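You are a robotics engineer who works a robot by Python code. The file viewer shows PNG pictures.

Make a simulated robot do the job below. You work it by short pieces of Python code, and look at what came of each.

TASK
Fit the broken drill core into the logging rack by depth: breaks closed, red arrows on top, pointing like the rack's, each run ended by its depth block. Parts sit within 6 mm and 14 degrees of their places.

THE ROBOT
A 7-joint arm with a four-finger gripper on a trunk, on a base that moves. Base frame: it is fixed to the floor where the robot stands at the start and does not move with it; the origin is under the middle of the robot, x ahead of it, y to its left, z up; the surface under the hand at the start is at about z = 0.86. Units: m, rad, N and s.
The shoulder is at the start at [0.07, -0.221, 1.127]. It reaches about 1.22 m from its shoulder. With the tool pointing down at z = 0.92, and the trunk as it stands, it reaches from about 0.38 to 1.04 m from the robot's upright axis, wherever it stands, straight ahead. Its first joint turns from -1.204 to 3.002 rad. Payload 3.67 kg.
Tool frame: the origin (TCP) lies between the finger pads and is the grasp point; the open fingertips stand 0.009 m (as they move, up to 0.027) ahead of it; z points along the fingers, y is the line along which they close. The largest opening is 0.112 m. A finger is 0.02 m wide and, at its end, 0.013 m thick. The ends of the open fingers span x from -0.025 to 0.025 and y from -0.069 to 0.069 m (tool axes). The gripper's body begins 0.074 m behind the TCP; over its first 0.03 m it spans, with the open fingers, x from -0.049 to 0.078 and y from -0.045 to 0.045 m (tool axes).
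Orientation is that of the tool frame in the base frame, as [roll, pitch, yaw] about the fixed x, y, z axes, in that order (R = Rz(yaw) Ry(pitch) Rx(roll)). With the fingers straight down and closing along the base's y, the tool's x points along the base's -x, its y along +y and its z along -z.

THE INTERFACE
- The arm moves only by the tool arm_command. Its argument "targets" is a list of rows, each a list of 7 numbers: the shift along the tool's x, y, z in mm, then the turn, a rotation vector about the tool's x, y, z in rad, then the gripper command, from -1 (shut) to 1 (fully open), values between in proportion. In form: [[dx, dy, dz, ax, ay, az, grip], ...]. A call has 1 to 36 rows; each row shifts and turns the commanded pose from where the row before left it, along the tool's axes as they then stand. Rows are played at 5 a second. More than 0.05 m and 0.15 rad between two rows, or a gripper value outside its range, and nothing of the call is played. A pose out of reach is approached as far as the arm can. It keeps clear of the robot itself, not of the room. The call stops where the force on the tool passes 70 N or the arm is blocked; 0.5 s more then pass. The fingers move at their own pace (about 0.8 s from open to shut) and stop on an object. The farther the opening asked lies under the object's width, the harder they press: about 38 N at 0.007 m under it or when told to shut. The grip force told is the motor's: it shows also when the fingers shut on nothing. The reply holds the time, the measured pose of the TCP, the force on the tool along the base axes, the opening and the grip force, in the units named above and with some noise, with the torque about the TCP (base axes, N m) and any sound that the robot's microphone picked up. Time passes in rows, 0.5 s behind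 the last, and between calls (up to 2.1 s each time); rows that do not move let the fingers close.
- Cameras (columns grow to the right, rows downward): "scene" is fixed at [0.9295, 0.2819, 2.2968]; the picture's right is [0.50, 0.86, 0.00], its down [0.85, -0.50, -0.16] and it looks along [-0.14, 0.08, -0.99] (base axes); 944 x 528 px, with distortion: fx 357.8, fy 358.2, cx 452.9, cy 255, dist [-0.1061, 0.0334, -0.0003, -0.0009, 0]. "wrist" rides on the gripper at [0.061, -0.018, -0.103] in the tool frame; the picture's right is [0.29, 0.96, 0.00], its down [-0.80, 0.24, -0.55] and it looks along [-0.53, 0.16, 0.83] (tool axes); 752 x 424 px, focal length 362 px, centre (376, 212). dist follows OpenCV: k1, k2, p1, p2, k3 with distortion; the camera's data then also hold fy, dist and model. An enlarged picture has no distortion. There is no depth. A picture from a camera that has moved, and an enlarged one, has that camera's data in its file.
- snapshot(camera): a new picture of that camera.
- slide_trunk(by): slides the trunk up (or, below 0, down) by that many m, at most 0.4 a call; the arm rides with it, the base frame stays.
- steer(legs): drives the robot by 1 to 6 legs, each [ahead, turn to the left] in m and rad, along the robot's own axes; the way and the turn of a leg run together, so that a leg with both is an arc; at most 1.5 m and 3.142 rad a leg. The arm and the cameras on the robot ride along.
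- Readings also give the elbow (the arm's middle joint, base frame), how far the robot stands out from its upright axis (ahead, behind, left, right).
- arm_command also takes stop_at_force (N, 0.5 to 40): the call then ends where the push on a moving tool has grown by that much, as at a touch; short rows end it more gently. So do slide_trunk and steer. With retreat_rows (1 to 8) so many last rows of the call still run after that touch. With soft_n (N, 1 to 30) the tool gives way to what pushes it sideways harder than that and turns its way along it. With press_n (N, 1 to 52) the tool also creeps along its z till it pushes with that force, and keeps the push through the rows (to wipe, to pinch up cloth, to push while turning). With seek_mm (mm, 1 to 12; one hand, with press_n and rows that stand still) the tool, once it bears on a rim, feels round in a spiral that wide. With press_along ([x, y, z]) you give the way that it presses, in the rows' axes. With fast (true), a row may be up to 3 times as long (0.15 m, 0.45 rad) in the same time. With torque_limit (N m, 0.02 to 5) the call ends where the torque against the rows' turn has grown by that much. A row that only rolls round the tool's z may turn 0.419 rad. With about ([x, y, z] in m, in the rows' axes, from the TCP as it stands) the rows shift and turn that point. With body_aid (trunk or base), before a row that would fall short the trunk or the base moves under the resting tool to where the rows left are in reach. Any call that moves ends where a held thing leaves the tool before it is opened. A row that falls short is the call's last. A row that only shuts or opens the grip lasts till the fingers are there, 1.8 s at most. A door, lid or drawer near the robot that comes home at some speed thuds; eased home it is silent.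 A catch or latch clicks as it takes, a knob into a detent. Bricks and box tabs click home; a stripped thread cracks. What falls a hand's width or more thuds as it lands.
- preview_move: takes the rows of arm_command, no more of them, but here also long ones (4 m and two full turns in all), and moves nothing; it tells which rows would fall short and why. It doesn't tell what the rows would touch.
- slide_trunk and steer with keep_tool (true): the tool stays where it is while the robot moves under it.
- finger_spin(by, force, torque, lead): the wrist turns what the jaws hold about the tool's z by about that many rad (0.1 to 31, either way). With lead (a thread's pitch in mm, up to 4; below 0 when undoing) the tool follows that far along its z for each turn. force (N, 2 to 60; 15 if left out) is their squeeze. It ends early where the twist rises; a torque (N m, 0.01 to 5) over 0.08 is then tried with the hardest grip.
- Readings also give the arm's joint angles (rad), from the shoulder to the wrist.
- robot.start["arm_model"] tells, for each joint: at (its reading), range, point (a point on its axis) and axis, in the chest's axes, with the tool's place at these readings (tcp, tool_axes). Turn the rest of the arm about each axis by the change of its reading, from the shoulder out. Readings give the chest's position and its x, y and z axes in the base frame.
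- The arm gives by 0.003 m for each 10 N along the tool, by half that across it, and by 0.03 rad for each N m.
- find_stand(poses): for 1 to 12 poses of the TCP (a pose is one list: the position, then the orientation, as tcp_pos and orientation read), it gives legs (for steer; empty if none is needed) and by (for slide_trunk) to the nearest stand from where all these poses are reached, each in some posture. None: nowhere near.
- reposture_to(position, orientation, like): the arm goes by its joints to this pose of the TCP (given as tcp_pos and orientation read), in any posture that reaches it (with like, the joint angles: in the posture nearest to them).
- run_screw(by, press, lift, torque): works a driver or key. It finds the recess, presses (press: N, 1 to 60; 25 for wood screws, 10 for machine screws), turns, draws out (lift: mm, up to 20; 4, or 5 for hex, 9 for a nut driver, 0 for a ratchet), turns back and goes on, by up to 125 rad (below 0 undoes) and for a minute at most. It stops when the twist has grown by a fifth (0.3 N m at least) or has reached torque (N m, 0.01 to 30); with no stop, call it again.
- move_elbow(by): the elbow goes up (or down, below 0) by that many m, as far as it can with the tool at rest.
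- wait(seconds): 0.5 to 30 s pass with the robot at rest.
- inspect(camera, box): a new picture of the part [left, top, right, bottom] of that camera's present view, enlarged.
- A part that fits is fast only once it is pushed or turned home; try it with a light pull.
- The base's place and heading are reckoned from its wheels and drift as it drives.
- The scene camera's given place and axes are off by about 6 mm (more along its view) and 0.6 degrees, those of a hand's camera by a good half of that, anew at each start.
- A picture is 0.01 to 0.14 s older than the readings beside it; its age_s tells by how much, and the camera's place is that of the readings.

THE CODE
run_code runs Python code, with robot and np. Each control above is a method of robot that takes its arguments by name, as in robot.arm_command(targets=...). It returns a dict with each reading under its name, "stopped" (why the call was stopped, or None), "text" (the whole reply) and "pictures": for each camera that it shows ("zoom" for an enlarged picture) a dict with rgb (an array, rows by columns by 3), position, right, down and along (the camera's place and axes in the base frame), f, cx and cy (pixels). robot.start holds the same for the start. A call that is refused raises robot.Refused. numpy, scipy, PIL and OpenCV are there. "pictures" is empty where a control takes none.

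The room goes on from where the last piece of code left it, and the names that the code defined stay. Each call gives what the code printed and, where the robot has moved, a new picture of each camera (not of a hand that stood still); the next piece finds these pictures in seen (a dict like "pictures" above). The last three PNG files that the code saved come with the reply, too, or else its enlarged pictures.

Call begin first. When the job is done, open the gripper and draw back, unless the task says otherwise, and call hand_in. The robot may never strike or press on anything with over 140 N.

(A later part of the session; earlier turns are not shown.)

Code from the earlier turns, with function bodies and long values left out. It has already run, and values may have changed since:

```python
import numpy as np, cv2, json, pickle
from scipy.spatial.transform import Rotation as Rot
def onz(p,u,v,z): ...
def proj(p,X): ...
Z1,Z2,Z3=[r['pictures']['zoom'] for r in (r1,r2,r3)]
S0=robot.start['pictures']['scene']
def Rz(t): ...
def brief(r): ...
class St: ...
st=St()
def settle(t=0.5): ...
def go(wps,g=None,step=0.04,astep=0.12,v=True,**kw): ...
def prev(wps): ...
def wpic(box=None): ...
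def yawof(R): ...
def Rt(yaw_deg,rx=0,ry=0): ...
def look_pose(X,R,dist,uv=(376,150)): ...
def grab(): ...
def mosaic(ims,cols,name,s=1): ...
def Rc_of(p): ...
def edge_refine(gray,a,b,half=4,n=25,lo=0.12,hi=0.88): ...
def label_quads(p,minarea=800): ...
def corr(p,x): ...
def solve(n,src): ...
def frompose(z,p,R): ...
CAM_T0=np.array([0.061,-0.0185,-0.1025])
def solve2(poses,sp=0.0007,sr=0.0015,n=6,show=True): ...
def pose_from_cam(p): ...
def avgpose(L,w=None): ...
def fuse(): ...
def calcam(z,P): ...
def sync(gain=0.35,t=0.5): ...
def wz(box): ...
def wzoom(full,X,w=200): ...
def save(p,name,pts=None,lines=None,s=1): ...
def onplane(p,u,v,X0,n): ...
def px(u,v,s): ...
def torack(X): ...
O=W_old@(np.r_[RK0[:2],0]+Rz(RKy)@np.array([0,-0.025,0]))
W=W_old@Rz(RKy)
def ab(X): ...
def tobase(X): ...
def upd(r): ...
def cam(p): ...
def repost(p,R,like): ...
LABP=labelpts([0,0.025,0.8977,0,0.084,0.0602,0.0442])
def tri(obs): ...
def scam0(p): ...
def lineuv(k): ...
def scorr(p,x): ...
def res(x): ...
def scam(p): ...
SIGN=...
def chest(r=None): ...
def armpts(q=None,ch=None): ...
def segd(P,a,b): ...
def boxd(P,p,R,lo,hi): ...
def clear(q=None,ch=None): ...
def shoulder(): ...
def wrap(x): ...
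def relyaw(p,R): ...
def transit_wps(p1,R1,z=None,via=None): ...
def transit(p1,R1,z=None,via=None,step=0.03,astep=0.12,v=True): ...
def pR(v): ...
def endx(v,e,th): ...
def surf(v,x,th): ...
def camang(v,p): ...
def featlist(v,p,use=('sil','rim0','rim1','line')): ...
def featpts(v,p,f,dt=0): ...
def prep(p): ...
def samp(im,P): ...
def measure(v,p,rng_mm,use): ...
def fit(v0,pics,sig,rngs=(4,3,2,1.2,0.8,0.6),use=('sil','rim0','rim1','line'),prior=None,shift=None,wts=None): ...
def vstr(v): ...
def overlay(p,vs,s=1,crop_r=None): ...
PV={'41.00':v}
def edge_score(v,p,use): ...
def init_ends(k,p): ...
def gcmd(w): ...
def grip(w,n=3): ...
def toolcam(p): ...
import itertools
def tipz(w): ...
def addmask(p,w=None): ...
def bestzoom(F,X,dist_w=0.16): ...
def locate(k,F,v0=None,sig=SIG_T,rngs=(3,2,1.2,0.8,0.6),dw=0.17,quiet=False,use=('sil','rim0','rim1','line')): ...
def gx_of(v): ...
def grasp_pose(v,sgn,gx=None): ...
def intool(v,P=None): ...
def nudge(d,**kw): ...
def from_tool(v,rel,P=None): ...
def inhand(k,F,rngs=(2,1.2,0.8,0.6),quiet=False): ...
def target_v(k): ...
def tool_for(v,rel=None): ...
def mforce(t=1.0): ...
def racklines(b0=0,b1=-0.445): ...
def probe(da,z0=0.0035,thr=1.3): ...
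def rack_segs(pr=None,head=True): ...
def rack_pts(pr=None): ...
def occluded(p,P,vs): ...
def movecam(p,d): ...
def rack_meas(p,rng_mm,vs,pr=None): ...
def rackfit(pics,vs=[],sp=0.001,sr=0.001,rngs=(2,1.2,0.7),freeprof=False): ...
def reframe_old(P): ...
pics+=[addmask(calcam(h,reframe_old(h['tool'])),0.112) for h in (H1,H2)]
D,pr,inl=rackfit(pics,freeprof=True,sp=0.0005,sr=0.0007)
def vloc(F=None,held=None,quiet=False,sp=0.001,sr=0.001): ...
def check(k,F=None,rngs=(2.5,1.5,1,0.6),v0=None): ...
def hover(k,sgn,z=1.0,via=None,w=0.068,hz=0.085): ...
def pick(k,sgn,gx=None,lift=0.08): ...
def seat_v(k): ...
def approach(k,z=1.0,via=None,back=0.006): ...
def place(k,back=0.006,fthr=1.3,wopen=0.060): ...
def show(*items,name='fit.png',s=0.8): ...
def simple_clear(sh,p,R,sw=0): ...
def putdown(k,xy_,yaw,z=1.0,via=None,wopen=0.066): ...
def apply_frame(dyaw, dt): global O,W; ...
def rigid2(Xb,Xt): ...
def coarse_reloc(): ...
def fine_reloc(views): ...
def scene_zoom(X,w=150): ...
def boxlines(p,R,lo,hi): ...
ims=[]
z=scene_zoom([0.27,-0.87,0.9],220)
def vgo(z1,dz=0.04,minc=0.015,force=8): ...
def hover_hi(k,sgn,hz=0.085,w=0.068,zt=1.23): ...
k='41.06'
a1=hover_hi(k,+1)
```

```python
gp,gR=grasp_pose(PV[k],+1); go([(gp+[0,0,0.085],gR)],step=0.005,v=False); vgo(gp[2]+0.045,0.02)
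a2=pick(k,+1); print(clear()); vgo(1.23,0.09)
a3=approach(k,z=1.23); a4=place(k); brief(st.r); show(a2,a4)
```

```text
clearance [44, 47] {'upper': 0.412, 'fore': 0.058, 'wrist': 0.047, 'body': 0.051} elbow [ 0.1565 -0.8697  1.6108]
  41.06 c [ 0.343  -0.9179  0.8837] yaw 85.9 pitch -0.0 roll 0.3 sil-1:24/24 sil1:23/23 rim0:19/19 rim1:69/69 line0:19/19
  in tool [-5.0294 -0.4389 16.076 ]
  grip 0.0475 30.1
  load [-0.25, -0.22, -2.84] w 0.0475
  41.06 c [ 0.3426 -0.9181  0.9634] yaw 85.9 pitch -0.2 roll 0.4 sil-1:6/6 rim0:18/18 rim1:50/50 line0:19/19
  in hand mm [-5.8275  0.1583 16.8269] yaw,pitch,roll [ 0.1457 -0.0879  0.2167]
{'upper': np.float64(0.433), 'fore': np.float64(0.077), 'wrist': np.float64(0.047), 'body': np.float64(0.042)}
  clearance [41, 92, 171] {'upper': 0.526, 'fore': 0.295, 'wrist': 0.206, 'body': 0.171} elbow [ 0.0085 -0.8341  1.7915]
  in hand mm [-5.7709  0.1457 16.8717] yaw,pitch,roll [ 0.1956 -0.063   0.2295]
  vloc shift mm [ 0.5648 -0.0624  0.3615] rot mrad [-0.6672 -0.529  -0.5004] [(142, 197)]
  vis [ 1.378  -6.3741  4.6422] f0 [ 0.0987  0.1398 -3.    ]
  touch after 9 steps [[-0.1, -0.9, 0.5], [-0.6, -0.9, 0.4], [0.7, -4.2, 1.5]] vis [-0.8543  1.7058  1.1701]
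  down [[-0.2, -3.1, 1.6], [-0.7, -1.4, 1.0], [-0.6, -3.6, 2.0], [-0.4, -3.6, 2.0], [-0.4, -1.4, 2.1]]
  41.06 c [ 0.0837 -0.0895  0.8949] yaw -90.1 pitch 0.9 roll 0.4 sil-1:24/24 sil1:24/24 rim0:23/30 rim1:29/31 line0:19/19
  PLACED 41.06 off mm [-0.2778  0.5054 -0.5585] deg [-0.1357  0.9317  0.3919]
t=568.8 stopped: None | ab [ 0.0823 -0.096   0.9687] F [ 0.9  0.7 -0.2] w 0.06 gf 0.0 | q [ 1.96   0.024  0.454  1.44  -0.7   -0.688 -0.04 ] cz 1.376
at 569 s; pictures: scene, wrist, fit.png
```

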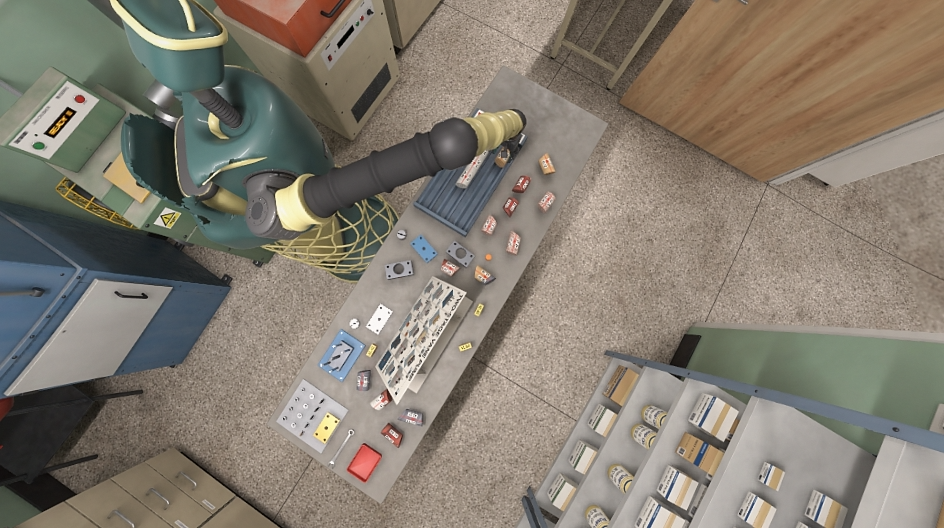

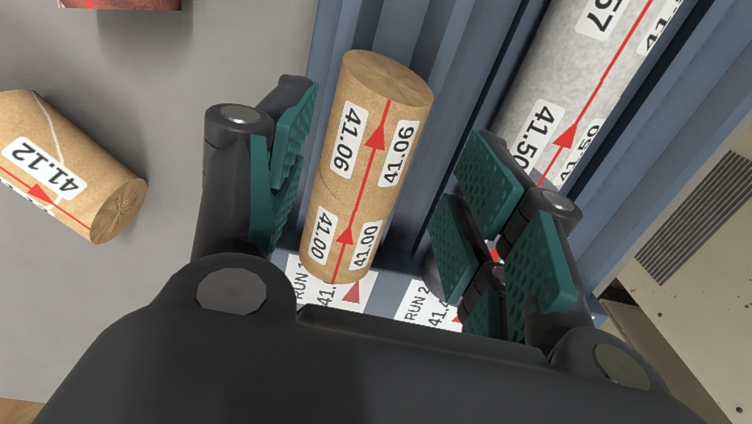

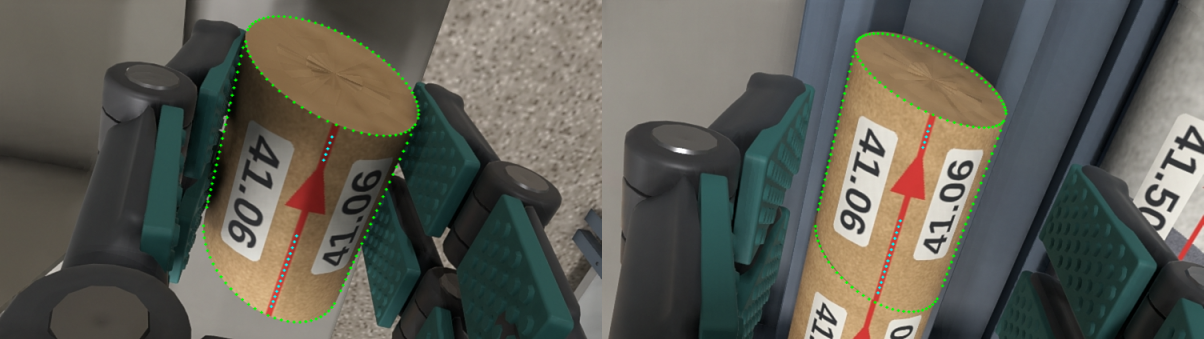

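```python
import inspect as _ins
def place(k,back=0.006,fthr=1.3,wopen=0.060):
    tp,tR=tool_for(seat_v(k))
    r=go([(tp+[0,-back,0.03],tR)],step=0.01,stop_at_force=5,v=False)
    if r['stopped']: raise RuntimeError(r['text'])
    F=sync(); P=vloc(F,k); e=P[0]-st.cmd[0]; e[1]=np.clip(e[1],-0.001,0.001)
    r=go([(tp+[0,-back,0.004]-e,tR)],step=0.004,stop_at_force=4,v=False)
    if r['stopped']: raise RuntimeError(r['text'])
    F=sync(0); f0=mforce(1.5); P=vloc(F,k,True); print('  vis',(P[0]-tp)*1000,'f0',f0)
    d=tp+[0,-0.002,0.0009]-P[0]; nudge(d,step=0.0015,v=False); log=[]
    for i in range(20):
        f=mforce(0.5)-f0; log.append(np.round(f,1).tolist())
        if f[1]<-fthr and f[2]<1.2: break
        if f[1]<-3: break
        nudge([np.clip(f[0],-2,2)*0.00012*(abs(f[0])>1),0.0005,0.0003*(f[2]>1.5)],v=False)
    else: raise RuntimeError('no touch %s'%log)
    P=vloc(calcam(wpic(),st.cmd),k,True); print('  touch after',i,'steps',log[-3:],'vis',(P[0]-tp)*1000); log=[]
    for i in range(12):
        nudge([np.clip(f[0],-3,3)*0.0001*(abs(f[0])>1.2),-0.00025*(f[1]<-2.8),-0.0005],v=False); f=mforce(0.5)-f0; log.append(np.round(f,1).tolist())
        if f[2]>2.0+0.6*abs(f[1]): break
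    print('  down',log)
    grip(0.050,3); r=grip(wopen,2)
    r=nudge([0,0,0.016],step=0.004,v=False); nudge([0,0,0.04],step=0.015,v=False)
    return check(k)
def sync(gain=0.35,t=0.5):
    settle(max(t,0.5)); raw=fuse()
    if st.cmd is None: st.cmd=st.meas; st.est=st.meas
    else:
        st.dev=st.meas[0]-st.cmd[0]
        st.est=avgpose([st.meas,st.cmd],[0.65,0.35])
        if np.linalg.norm(st.dev)>0.004: print('  !dev',st.dev*1000); st.est=st.meas
        elif gain>0: st.cmd=avgpose([st.cmd,st.meas],[1-gain,gain])
    return calcam(raw,st.est)
k='41.12'
gp,gR=grasp_pose(PV[k],+1); t=prev(transit_wps(gp,gR,1.0)); print(t)
if t.startswith('every'):
    a1=hover(k,+1); brief(st.r); a2=pick(k,+1); a3=approach(k); a4=place(k); brief(st.r); show(a2,a4)
```

```text
every row is in reach
  41.12 c [ 0.2537 -0.0161  0.8838] yaw 141.6 pitch 0.0 roll 0.2 sil-1:24/24 sil1:24/24 rim0:16/16 rim1:34/43 line0:19/19
  moved from scene estimate [-1.2181 -1.3851  0.2425]
t=575.7 stopped: None | ab [ 0.2562 -0.0143  0.986 ] F [-0.5 -0.6 -0.5] w 0.0679 gf 0.1 | q [ 1.763 -0.141  0.054  0.764 -0.031 -0.997  1.621] cz 1.375
  41.12 c [ 0.2541 -0.0155  0.8826] yaw 141.7 pitch 0.0 roll 0.3 sil-1:24/24 sil1:21/21 rim0:10/10 rim1:39/47 line0:19/19
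  in tool [-0.2455 -0.1114 18.4015]
  grip 0.0476 33.6
  load [0.16, -0.05, -3.83] w 0.0476
  41.12 c [ 0.2544 -0.0149  0.9635] yaw 141.8 pitch 0.1 roll 0.2 sil-1:8/8 rim0:5/8 rim1:46/48 line0:19/19
  in hand mm [-0.1851  0.272  18.629 ] yaw,pitch,roll [ 0.0268 -0.0157  0.2799]
  in hand mm [-0.0961  0.2443 18.3312] yaw,pitch,roll [0.032  0.0018 0.2668]
  vloc shift mm [ 0.0953 -0.0695 -0.7196] rot mrad [-0.7606 -0.638  -0.653 ] [(132, 181)]
  vis [ 0.6792 -5.9938  4.0428] f0 [-0.2644  0.1208 -3.57  ]
  touch after 7 steps [[0.2, 0.3, -0.0], [0.3, -0.3, -0.2], [0.5, -2.1, -0.7]] vis [-0.5573  1.7127  0.7851]
  down [[0.1, -4.0, 1.0], [0.3, -3.6, 1.0], [0.0, -3.9, 2.0], [-0.1, -4.4, 2.0], [-0.1, -4.0, 2.2], [0.1, -4.2, 2.3], [0.5, -4.0, 3.8], [0.5, -4.4, 6.2]]
  41.12 c [ 0.083 -0.16   0.895] yaw -90.0 pitch 0.3 roll -0.1 sil-1:24/24 sil1:24/24 rim0:27/30 rim1:29/30 line0:19/19
  PLACED 41.12 off mm [-1.0342 -0.0064 -0.5398] deg [ 0.0316  0.2761 -0.1467]
t=616.5 stopped: None | ab [ 0.086  -0.1586  0.968 ] F [ 0.5 -0.5  0.1] w 0.0599 gf 0.0 | q [ 2.026  0.077  0.405  1.606 -0.744 -0.597 -0.012] cz 1.371
at 617 s; pictures: scene, wrist, fit.png
```

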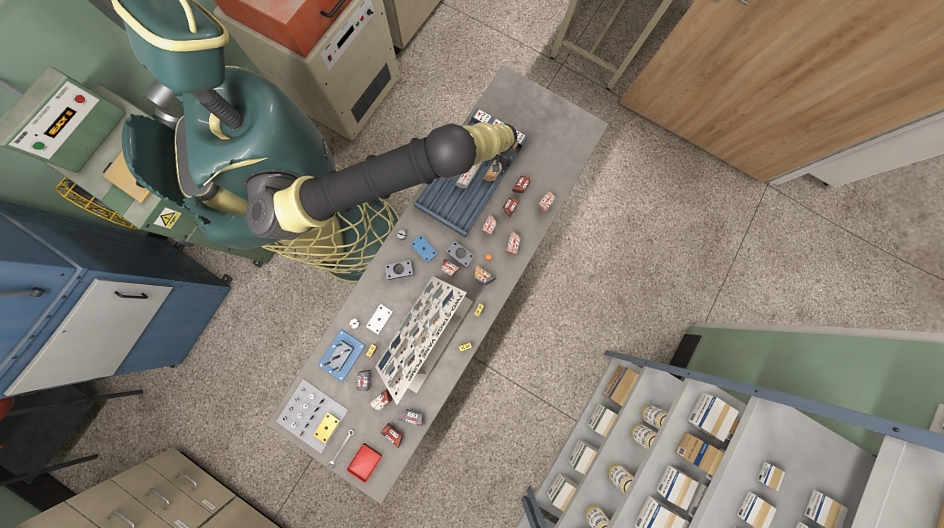

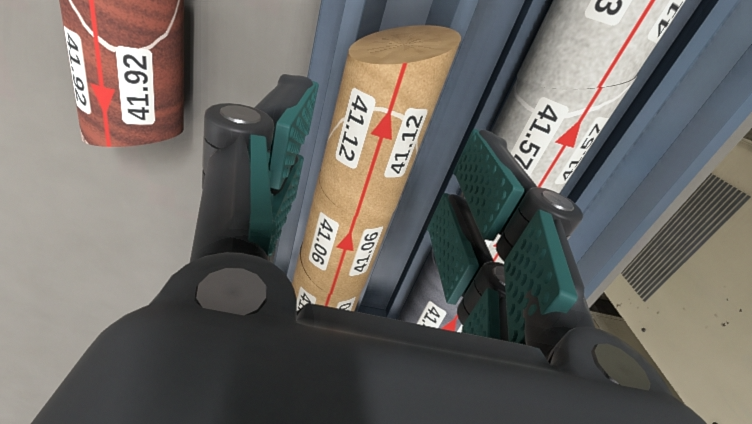

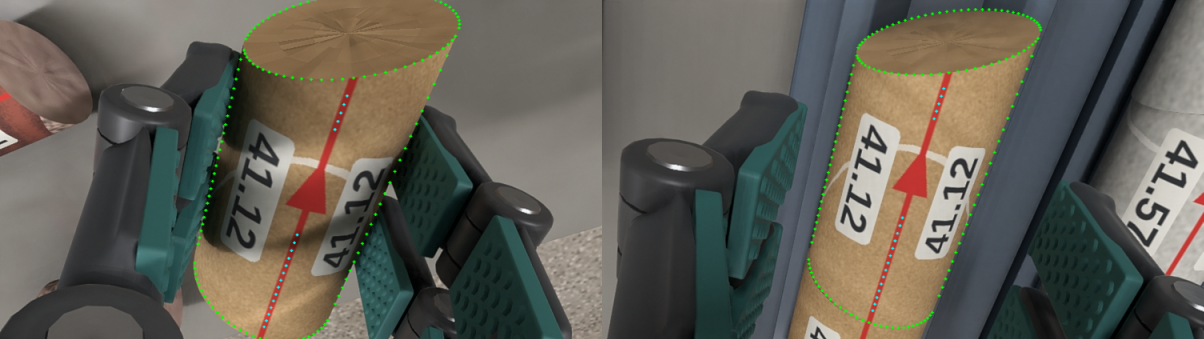

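```python
k='41.20'
a1=hover_hi(k,-1,zt=1.08); brief(st.r); print('puck',onz(scam(Z2),596,218,0.872)); show(a1,s=1)
```

```text
clearance [56, 56, 56] {'upper': 0.45, 'fore': 0.09, 'wrist': 0.06, 'body': 0.056} elbow [ 0.1227 -0.6573  1.653 ]
  41.20 c [ 0.2705 -0.5586  0.8833] yaw -4.0 pitch 0.0 roll 0.4 sil-1:22/24 sil1:24/24 rim0:31/31 rim1:31/31 line0:19/19
  moved from scene estimate [ 0.4668  0.2688 -0.3247]
t=629.6 stopped: None | ab [ 0.2738 -0.5594  0.9845] F [ 0.4 -0.1  0.1] w 0.0681 gf 0.0 | q [ 2.283  0.422 -0.208  1.922 -0.367 -0.309  0.747] cz 1.375
puck [ 0.2475 -0.4794  0.872 ]
at 630 s; pictures: scene, wrist, fit.png
```

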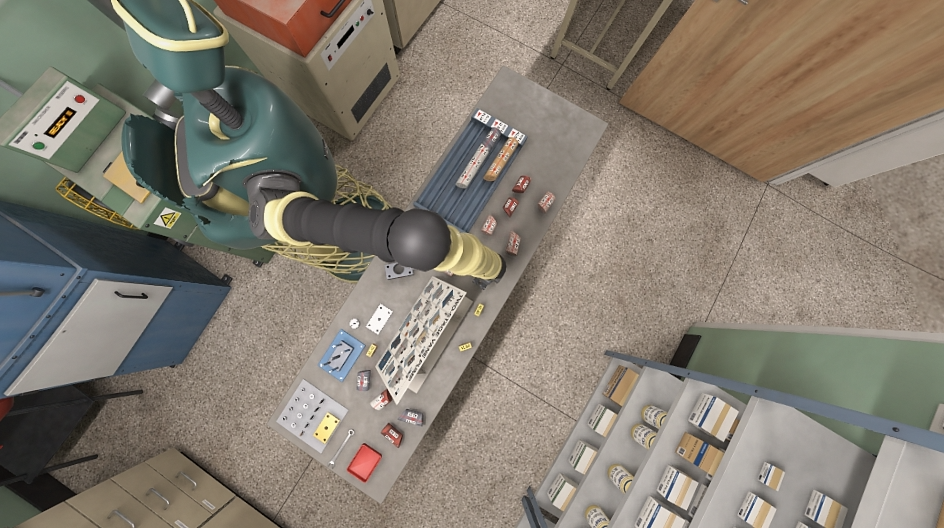

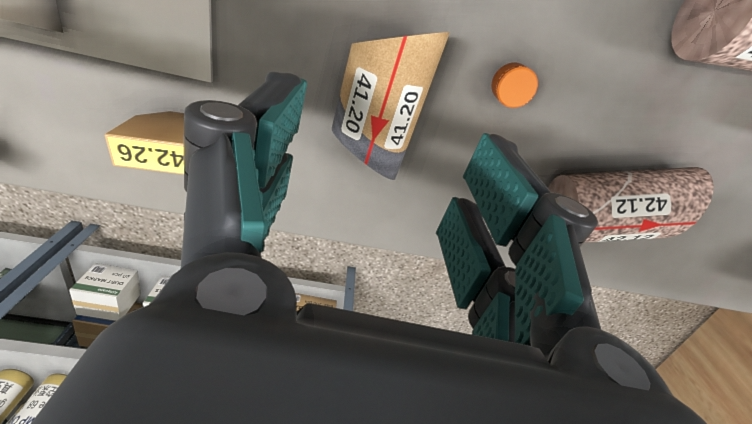

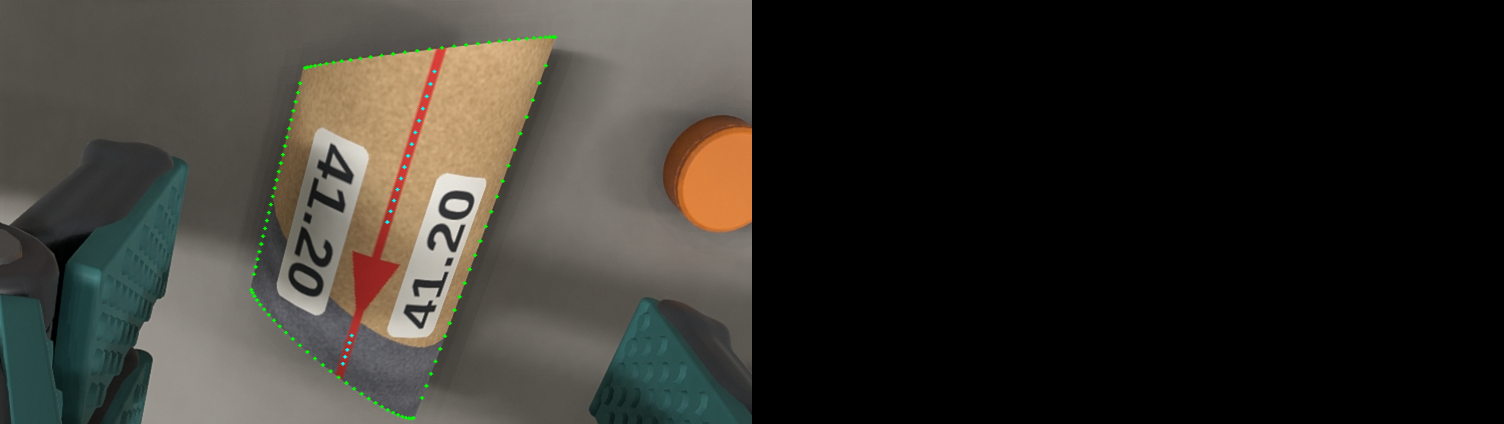

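```python
a2=pick(k,-1); print(clear()); a3=approach(k,z=1.0); a4=place(k); brief(st.r); show(a2,a4)
```

```text
41.20 c [ 0.2709 -0.5587  0.883 ] yaw -3.9 pitch 0.0 roll 0.1 sil-1:24/24 sil1:24/24 rim0:66/68 rim1:30/30 line0:19/19
  in tool [ 4.1221 -0.8149 17.1737]
  grip 0.0472 29.9
  load [0.13, -0.08, -3.03] w 0.0472
  41.20 c [ 0.2707 -0.5594  0.9627] yaw -4.3 pitch 0.1 roll -0.5 sil1:8/8 rim0:69/69 rim1:21/21 line0:19/19
  in hand mm [ 4.4823 -0.0952 16.9037] yaw,pitch,roll [179.9372   0.1106  -0.5578]
{'upper': np.float64(0.444), 'fore': np.float64(0.086), 'wrist': np.float64(0.059), 'body': np.float64(0.055)}
  in hand mm [ 4.6977 -0.1602 16.5522] yaw,pitch,roll [179.9515   0.1236  -0.4707]
  vloc shift mm [ 0.2931  0.332  -0.1168] rot mrad [ 0.7862 -0.0237  1.1106] [(203, 221)]
  vis [-1.3825 -6.0804  4.7273] f0 [ 0.2376  0.1441 -3.18  ]
  touch after 10 steps [[-0.4, 0.1, 1.1], [-0.3, -2.8, 1.4], [0.4, -5.0, 1.5]] vis [0.4829 2.6193 0.2331]
  down [[1.5, -5.2, 1.3], [-0.1, -1.9, 0.9], [-2.9, -2.2, 3.4]]
  41.20 c [ 0.0846 -0.2332  0.8954] yaw -89.9 pitch 0.3 roll 0.6 sil-1:24/24 sil1:24/24 rim0:27/31 rim1:30/31 line0:19/19
  PLACED 41.20 off mm [ 0.6421  1.7877 -0.0945] deg [0.075  0.3022 0.5812]
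t=669.9 stopped: None | ab [ 0.0837 -0.2375  0.967 ] F [-0.3 -0.8  0.1] w 0.06 gf 0.0 | q [ 2.157 -0.293 -0.042  1.791  0.513 -0.396  2.1  ] cz 1.374
at 670 s; pictures: scene, wrist, fit.png
```

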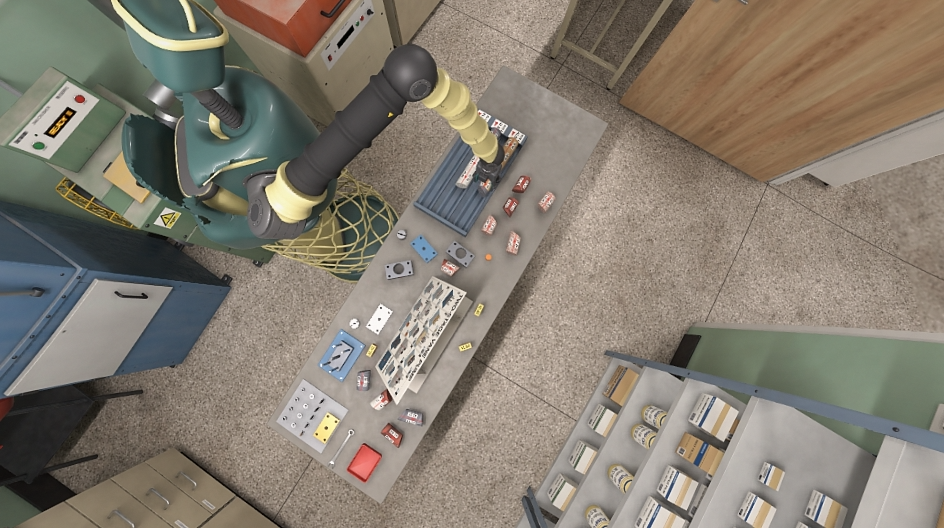

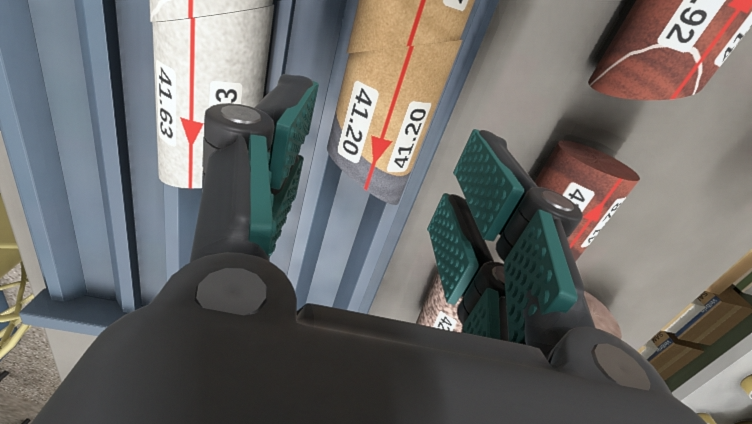

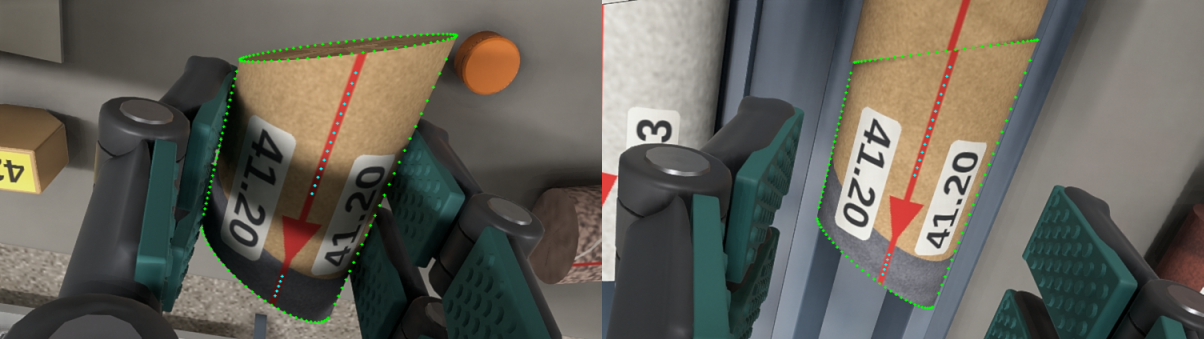

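```python
k='41.27'
a1=hover_hi(k,+1); brief(st.r); show(a1,s=1)
```

```text
!dev [-6.9452  1.6677  5.3786]
  clearance [141, 108, 78, 54, 44, 45, 43] {'upper': 0.414, 'fore': 0.087, 'wrist': 0.055, 'body': 0.043} elbow [ 0.1247 -0.941   1.6291]
  !dev [-3.7647 -1.5224  2.9574]
  41.27 c [ 0.3213 -1.1609  0.883 ] yaw 17.2 pitch 0.0 roll 0.2 sil-1:23/24 sil1:23/24 rim0:15/15 rim1:66/67 line0:19/19
  moved from scene estimate [ 1.4843 -0.3054 -0.5704]
t=699.5 stopped: None | ab [ 0.3158 -1.1617  0.9892] F [-0.2  0.1  0.1] w 0.0683 gf 0.1 | q [ 2.573  0.862 -1.147  1.7    0.487 -0.49   1.911] cz 1.375
at 699 s; pictures: scene, wrist, fit.png
```

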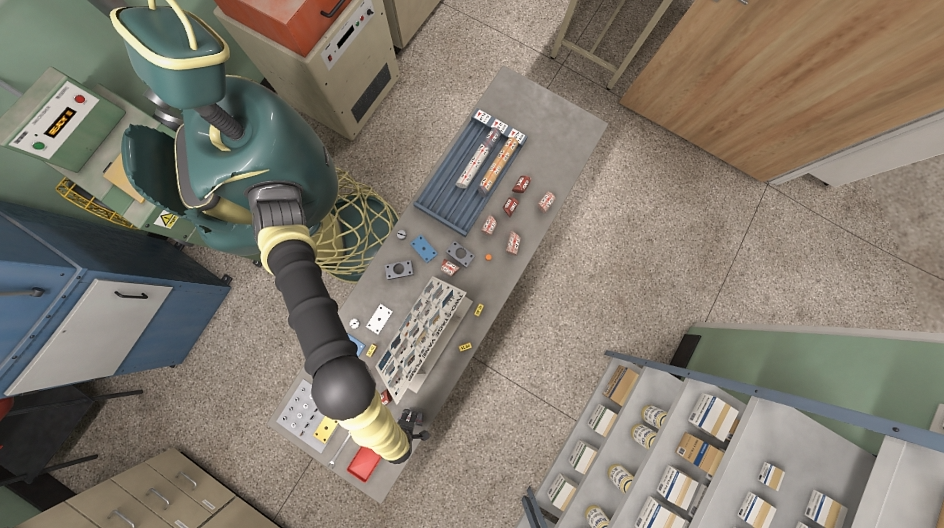

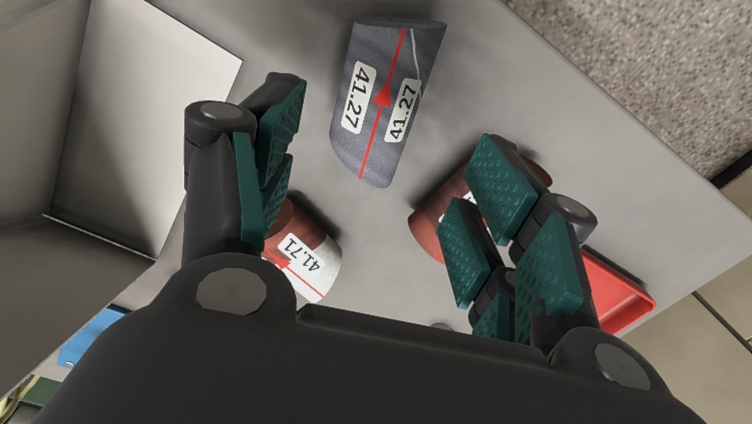

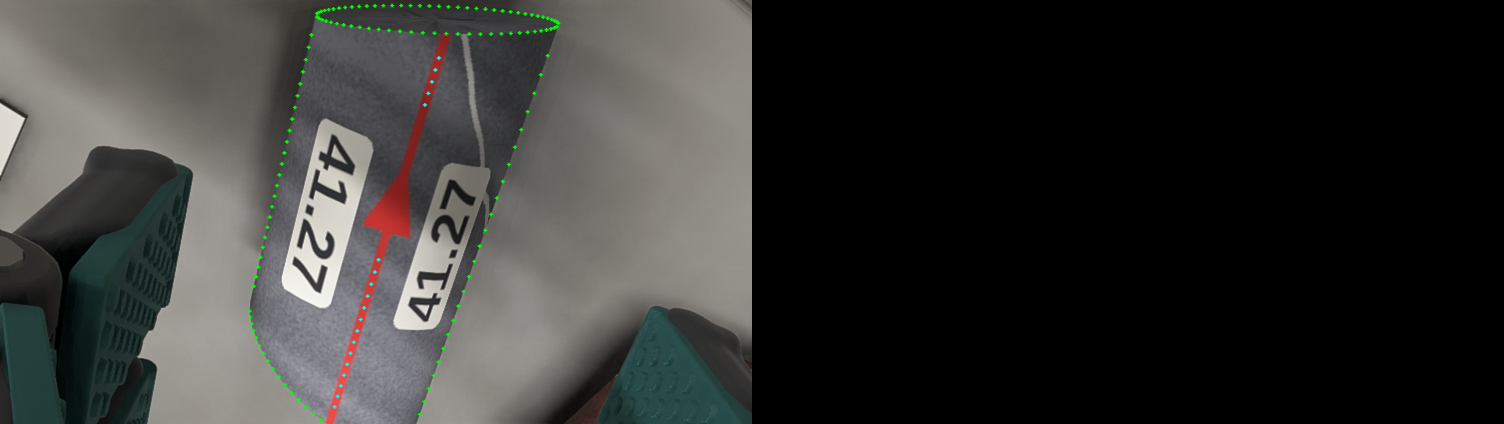

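```python
r=settle(2.0); print(r['text']); c,Rc=chest(); print(c,np.degrees(yawof(Rc)),shoulder())
for i in range(3):
    F=sync(0); print(st.dev*1000,np.degrees(Rot.from_matrix(st.meas[1]@st.cmd[1].T).as_rotvec()))
```

```text
time_s: 701.5
tcp_pos: [1.1802, -0.041, 0.9894]
orientation: [3.136, -0.004, 0.792]
contact_force: [-0.2, 0.1, -0.8]
mean force: [-0.05, -0.01, 0.08]
torque: [0.02, 0.02, 0.01]
width: 0.0683
gripper_force: 0.0
joint angles: [2.573, 0.864, -1.147, 1.7, 0.487, -0.49, 1.911]
elbow: [0.9044, 0.0601, 1.6262]
trunk travel left (down, up): [-0.821, 0.019]
robot x, y, heading: [0.2225, 0.0008, 1.282]
stands out: [0.327, 0.28, 0.301, 0.99]
chest position: [0.2502, -0.006, 1.375]
chest axes: [[0.2831, 0.9591, -0.0002], [-0.9589, 0.283, 0.0212], [0.0204, -0.0058, 0.9998]]
[-0.4851 -0.6868  1.375 ] 45.04672985029834 [-0.2793 -0.7936  1.3704]
  !dev [-4.1391 -1.2702  3.1611]
[-4.1391 -1.2702  3.1611] [-0.3655 -0.3153 -0.0653]
  !dev [-4.2118 -1.2873  3.1625]
[-4.2118 -1.2873  3.1625] [-0.3809 -0.258  -0.0658]
  !dev [-4.2092 -1.284   3.1601]
[-4.2092 -1.284   3.1601] [-0.3631 -0.3147 -0.0674]
at 703 s; pictures: scene, wrist
```

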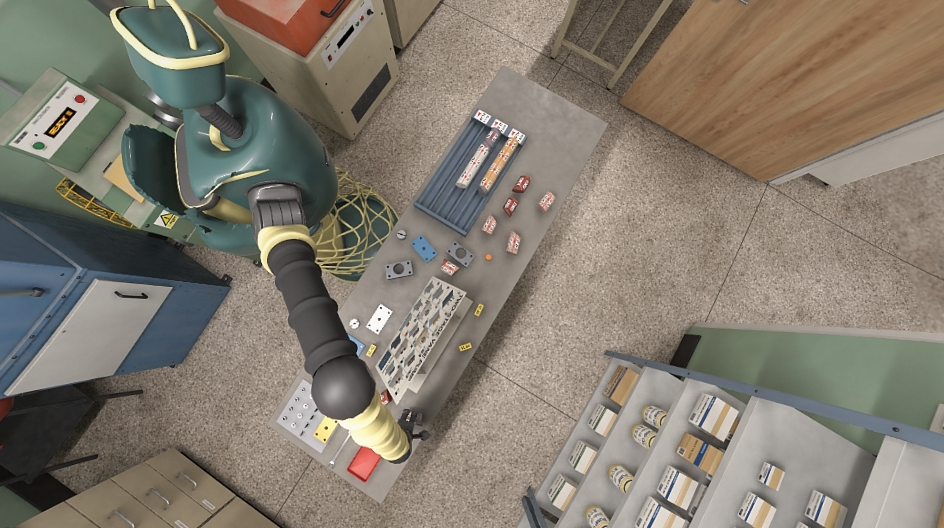

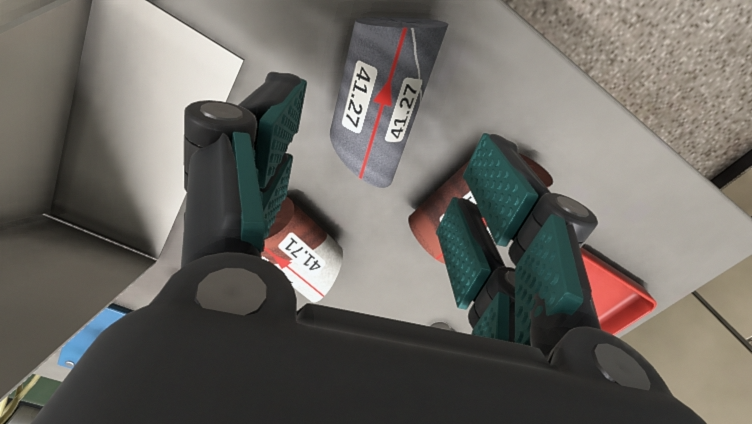

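```python
def tilt(): return float(np.degrees(np.arccos(min(1,np.array(st.r['chest axes'])[2]@[0,0,1]/np.linalg.norm(np.array(st.r['chest axes'])[2])))))
def sync(gain=0.35,t=0.5):
    settle(max(t,0.5)); raw=fuse()
    if st.cmd is None: st.cmd=st.meas; st.est=st.meas
    else:
        st.dev=st.meas[0]-st.cmd[0]
        st.est=avgpose([st.meas,st.cmd],[0.65,0.35])
        if np.linalg.norm(st.dev)>0.003: print('  !dev',st.dev*1000,'tilt %.2f'%tilt()); st.est=st.meas; st.cmd=st.meas
        elif gain>0: st.cmd=avgpose([st.cmd,st.meas],[1-gain,gain])
    return calcam(raw,st.est)
F=sync(); v,p=locate(k,F); PV[k]=v; gp,gR=grasp_pose(v,+1)
for h in (0.085,0.06,0.04):
    r=go([(gp+[0,0,h],gR)],step=0.004,stop_at_force=6,v=False); F=sync(0.6,1.0); v,p=locate(k,F,quiet=True); PV[k]=v; gp,gR=grasp_pose(v,+1)
    print(h,r['stopped'],'tilt %.2f'%tilt(),'dev',st.dev*1000,'in tool',intool(v)[0]*1000,min(clear().values()))
```

```text
!dev [-4.1836 -1.242   3.1599] tilt 1.22
  41.27 c [ 0.3214 -1.1609  0.8829] yaw 17.2 pitch 0.0 roll 0.2 sil-1:23/24 sil1:23/24 rim0:16/16 rim1:63/68 line0:19/19
0.085 None tilt 1.30 dev [ 1.1782 -0.7283 -0.4126] in tool [ -1.0929  -0.2712 101.5723] 0.047
0.06 None tilt 1.39 dev [-0.1026  0.4888  0.1583] in tool [ 0.8465  0.8607 77.7138] 0.048
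0.04 None tilt 1.49 dev [-0.2319  0.1126 -0.2386] in tool [ 0.2712  0.3089 56.0893] 0.053
at 712 s; pictures: scene, wrist, 1003_zoom.png, 1007_zoom.png, 1011_zoom.png
```

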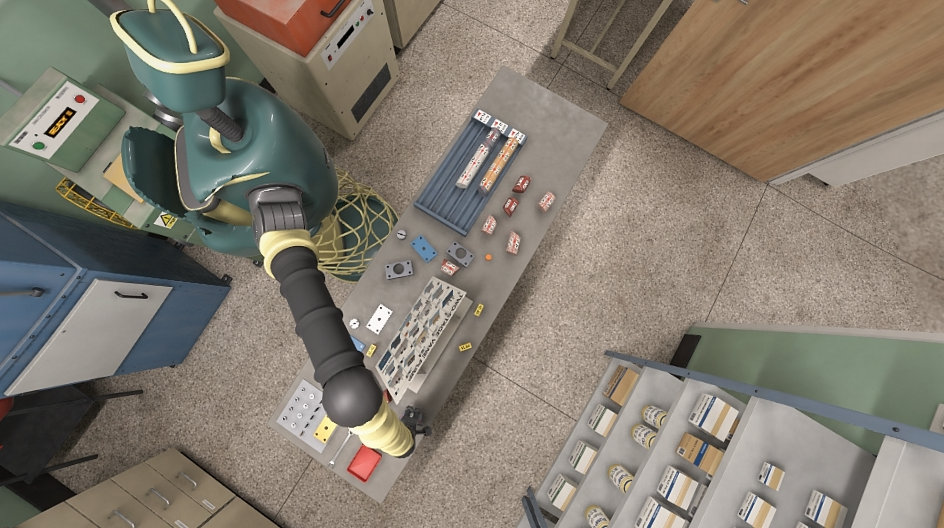

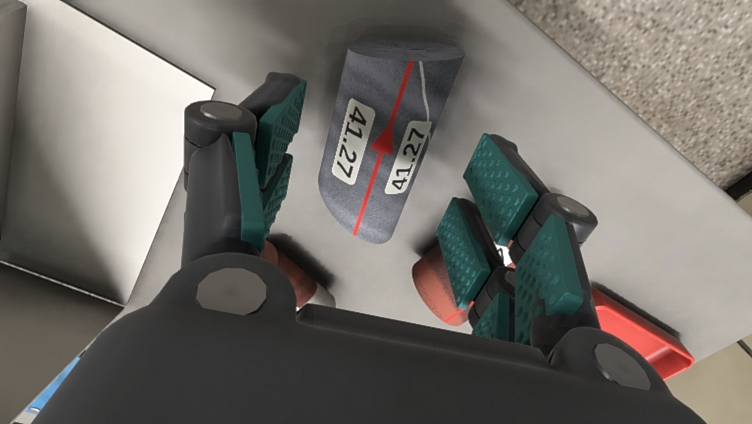

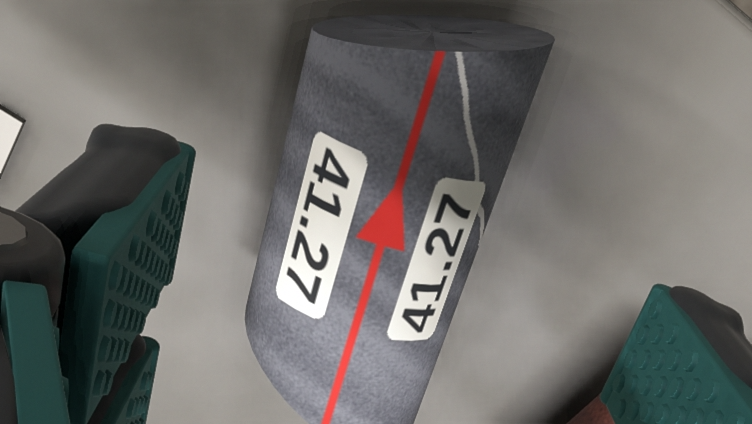

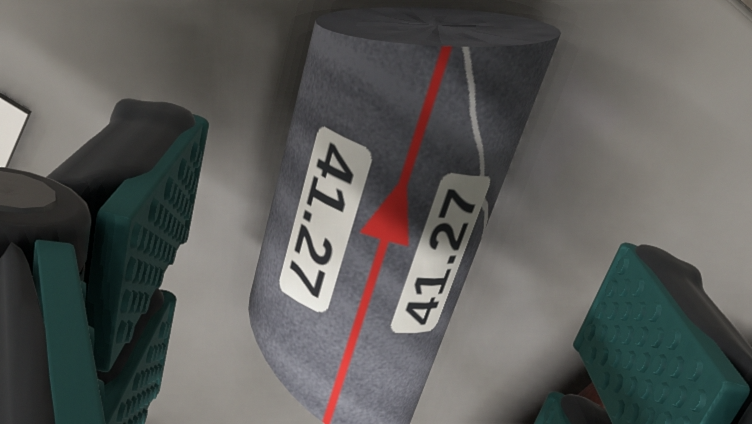

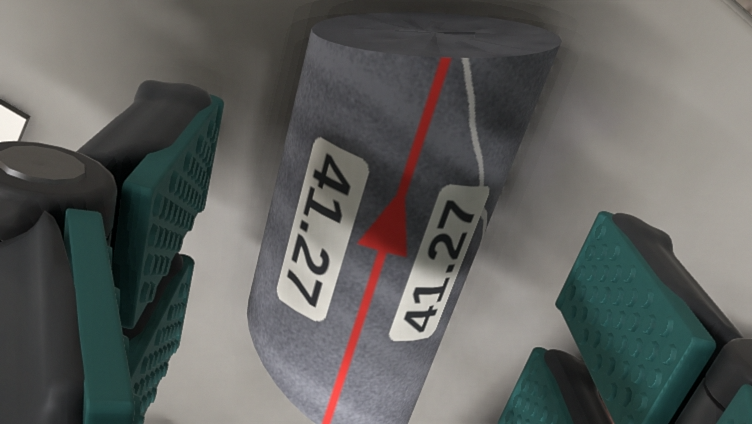

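```python
vgo(1.23,0.08); print('tilt',tilt())
transit([0.05,-0.45,1.23],Rt(-130),z=1.23,v=False); sync(); print('tilt',tilt())
r=upd(robot.steer(legs=[[0,float(np.radians(-30))]],keep_tool=True)); brief(r); st.cmd=None; sync(t=2); print(shoulder(),np.degrees(yawof(chest()[1])),tilt(),clear())
for p,R in [([0.12,-0.2,1.08],Rt(-100,0,-10)),([0.084,-0.31,0.9125],Rt(-90)),([0.0,-0.315,0.9125],Rt(-90)),([0.0,-0.315,0.9125],Rt(90)),([-0.084,-0.04,0.9125],Rt(-90))]:
    print(p,prev(transit_wps(p,R,1.1)))
```

```text
clearance [48, 50, 101, 168] {'upper': 0.499, 'fore': 0.294, 'wrist': 0.207, 'body': 0.168} elbow [ 0.0671 -0.8651  1.7369]
tilt 0.1460758323926042
  !dev [ 0.928  -0.9499 -4.515 ] tilt 0.02
tilt 0.022918310584351502
t=742.1 stopped: None | ab [ 0.0558 -0.4648  1.2265] F [ 0.8 -0.3 -0.3] w 0.0683 gf 0.0 | q [ 2.604 -0.079  0.565  2.002 -0.367 -0.675  0.215] cz 1.373
[-0.3851 -0.8646  1.3732] 13.569386982165785 0.011459155759671526 {'upper': np.float64(0.607), 'fore': np.float64(0.378), 'wrist': np.float64(0.311), 'body': np.float64(0.276)}
[0.12, -0.2, 1.08] every row is in reach
[0.084, -0.31, 0.9125] every row is in reach
[0.0, -0.315, 0.9125] every row is in reach
[0.0, -0.315, 0.9125] would fall short: row 5 (row 5: the arm would meet the robot's body; short by 0.164 m and 0.0 rad; another posture of the arm reaches the last pose; with body_aid the robot looks for a place from which the rows are in reach)
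[-0.084, -0.04, 0.9125] would fall short: row 2, 3 (row 2: joint 2 at its end (1 is at the shoulder); short by 0.012 m and 0.017 rad; no clear posture reaches the last pose from here; it does with the tool turned by [0.07, 0.244, 0.0] rad about the base axes; with body_aid the robot looks for a place from which the rows are in reach)
at 744 s; pictures: scene, wrist
```

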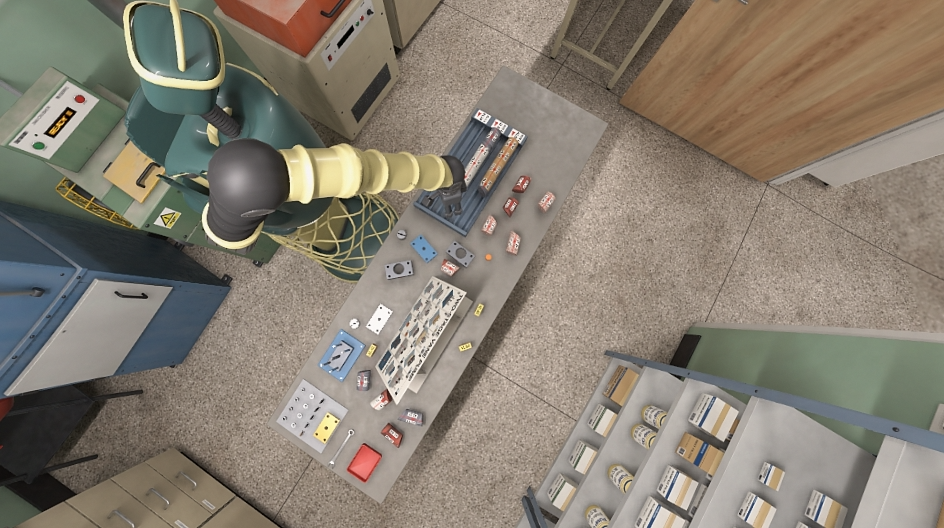

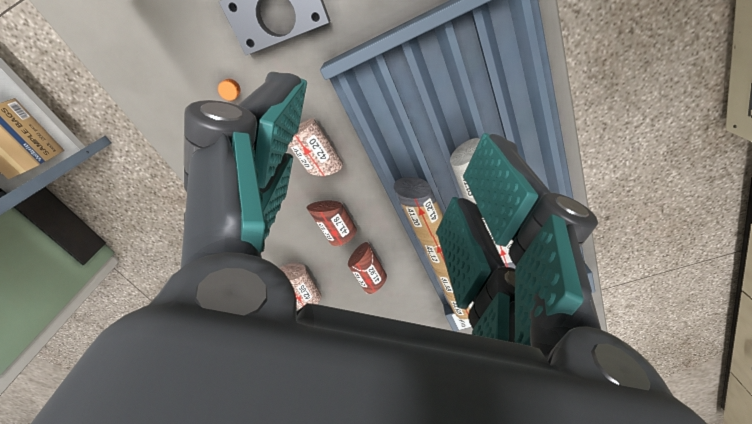

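```python
grip(0.112); transit([0.07,-0.15,1.12],Rt(-85,0,-5),v=False); brief(st.r); coarse_reloc()
fine_reloc([([0.09,-0.10,1.04],Rt(-100)),([0.07,-0.40,1.02],Rt(-130)),([0.06,-0.44,1.02],Rt(-100))])
brief(st.r)
```

```text
t=749.1 stopped: None | ab [ 0.0696 -0.1492  1.1192] F [-0.4 -0.2  0.9] w 0.1116 gf 0.0 | q [ 2.049 -0.309  0.892  1.323 -0.78  -0.915 -0.208] cz 1.374
Traceback (most recent call last):
  File "code60", line 2, in <module>
    grip(0.112); transit([0.07,-0.15,1.12],Rt(-85,0,-5),v=False); brief(st.r); coarse_reloc()
                                                                               ~~~~~~~~~~~~^^
  File "code49", line 16, in coarse_reloc
    th,dt=rigid2(Xb,Xt); print('coarse',len(Xb),np.degrees(th),dt*1000); apply_frame(th,dt)
          ~~~~~~^^^^^^^
  File "code49", line 8, in rigid2
    Xb=np.array(Xb)[:,:2];Xt=np.array(Xt)[:,:2]; cb,ct=Xb.mean(0),Xt.mean(0); P=Xb-cb;Q=Xt-ct
       ~~~~~~~~~~~~^^^^^^
IndexError: too many indices for array: array is 1-dimensional, but 2 were indexed
at 750 s; pictures: scene, wrist, 1035_zoom.png
```

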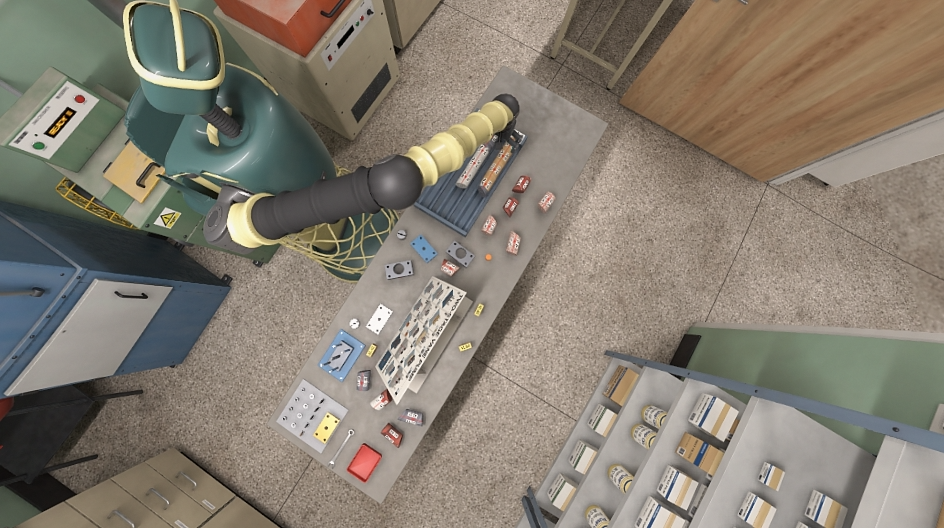

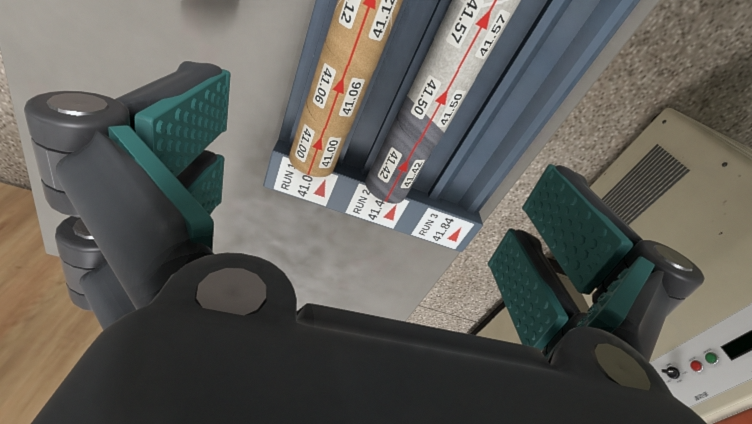

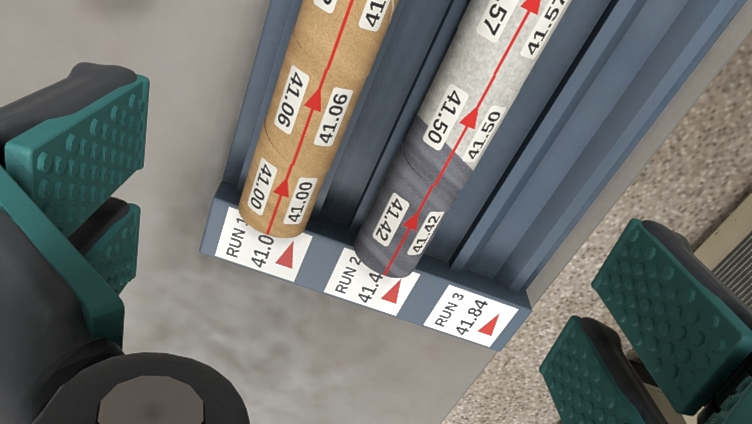

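```python
def red_tris(p):
    im=p['rgb'].astype(int); m=((im[...,0]-im[...,1]>70)&(im[...,0]-im[...,2]>70)).astype(np.uint8)
    n,lab,stt,cen=cv2.connectedComponentsWithStats(m); out=[]
    for i in range(1,n):
        X=onz(p,*cen[i],0.8977); d=(X-p['position'])@p['along']; ar=stt[i,4]*(d/p['f'])**2*1e6
        if 70<ar<220 and 0.008<X[1]<0.05 and abs(X[0])<0.14: out.append(X)
    return sorted(out,key=lambda x:x[0])
TRI=np.array(red_tris(movecam(pics[0],D[0]))); print(TRI)
def coarse_reloc():
    F=sync(); z=wz([190,20,570,300]); Xb=red_tris(z); Xt=[TRI[np.argmin(np.abs(TRI[:,0]-x[0]))] for x in Xb]
    th,dt=rigid2(Xb,Xt); print('coarse',len(Xb),np.degrees(th),dt*1000); apply_frame(th,dt)
coarse_reloc()
fine_reloc([([0.09,-0.10,1.04],Rt(-100)),([0.07,-0.40,1.02],Rt(-130)),([0.06,-0.44,1.02],Rt(-100))])
brief(st.r)
```

```text
[[-0.1026  0.0279  0.8977]
 [-0.0187  0.0278  0.8977]
 [ 0.0654  0.0277  0.8977]]
coarse 3 0.7981498066898314 [-9.6991  8.0447  0.    ]
  vloc shift mm [-0.5319  1.6848 -1.0761] rot mrad [ 1.2656 -1.1405 -0.119 ] [(265, 321)]
  vloc shift mm [-0.2827  0.5555  0.4176] rot mrad [-0.4253 -0.1142  0.3895] [(645, 704)]
  vloc shift mm [-0.7832  0.9059 -0.1434] rot mrad [ 1.0993 -0.6938  0.1233] [(561, 625)]
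fine 0.003440618463465931 [-0.5514  1.0443  0.    ] resid [[-0.01, -0.64, 1.08], [-0.24, 0.49, -0.42], [0.26, 0.14, 0.14]]
t=758.4 stopped: None | ab [ 0.0605 -0.4385  1.02  ] F [ 0.3 -1.  -0.2] w 0.1116 gf 0.0 | q [ 2.061  0.082  0.735  1.939 -1.246 -0.717  0.346] cz 1.377
at 758 s; pictures: scene, wrist, 1039_zoom.png
```

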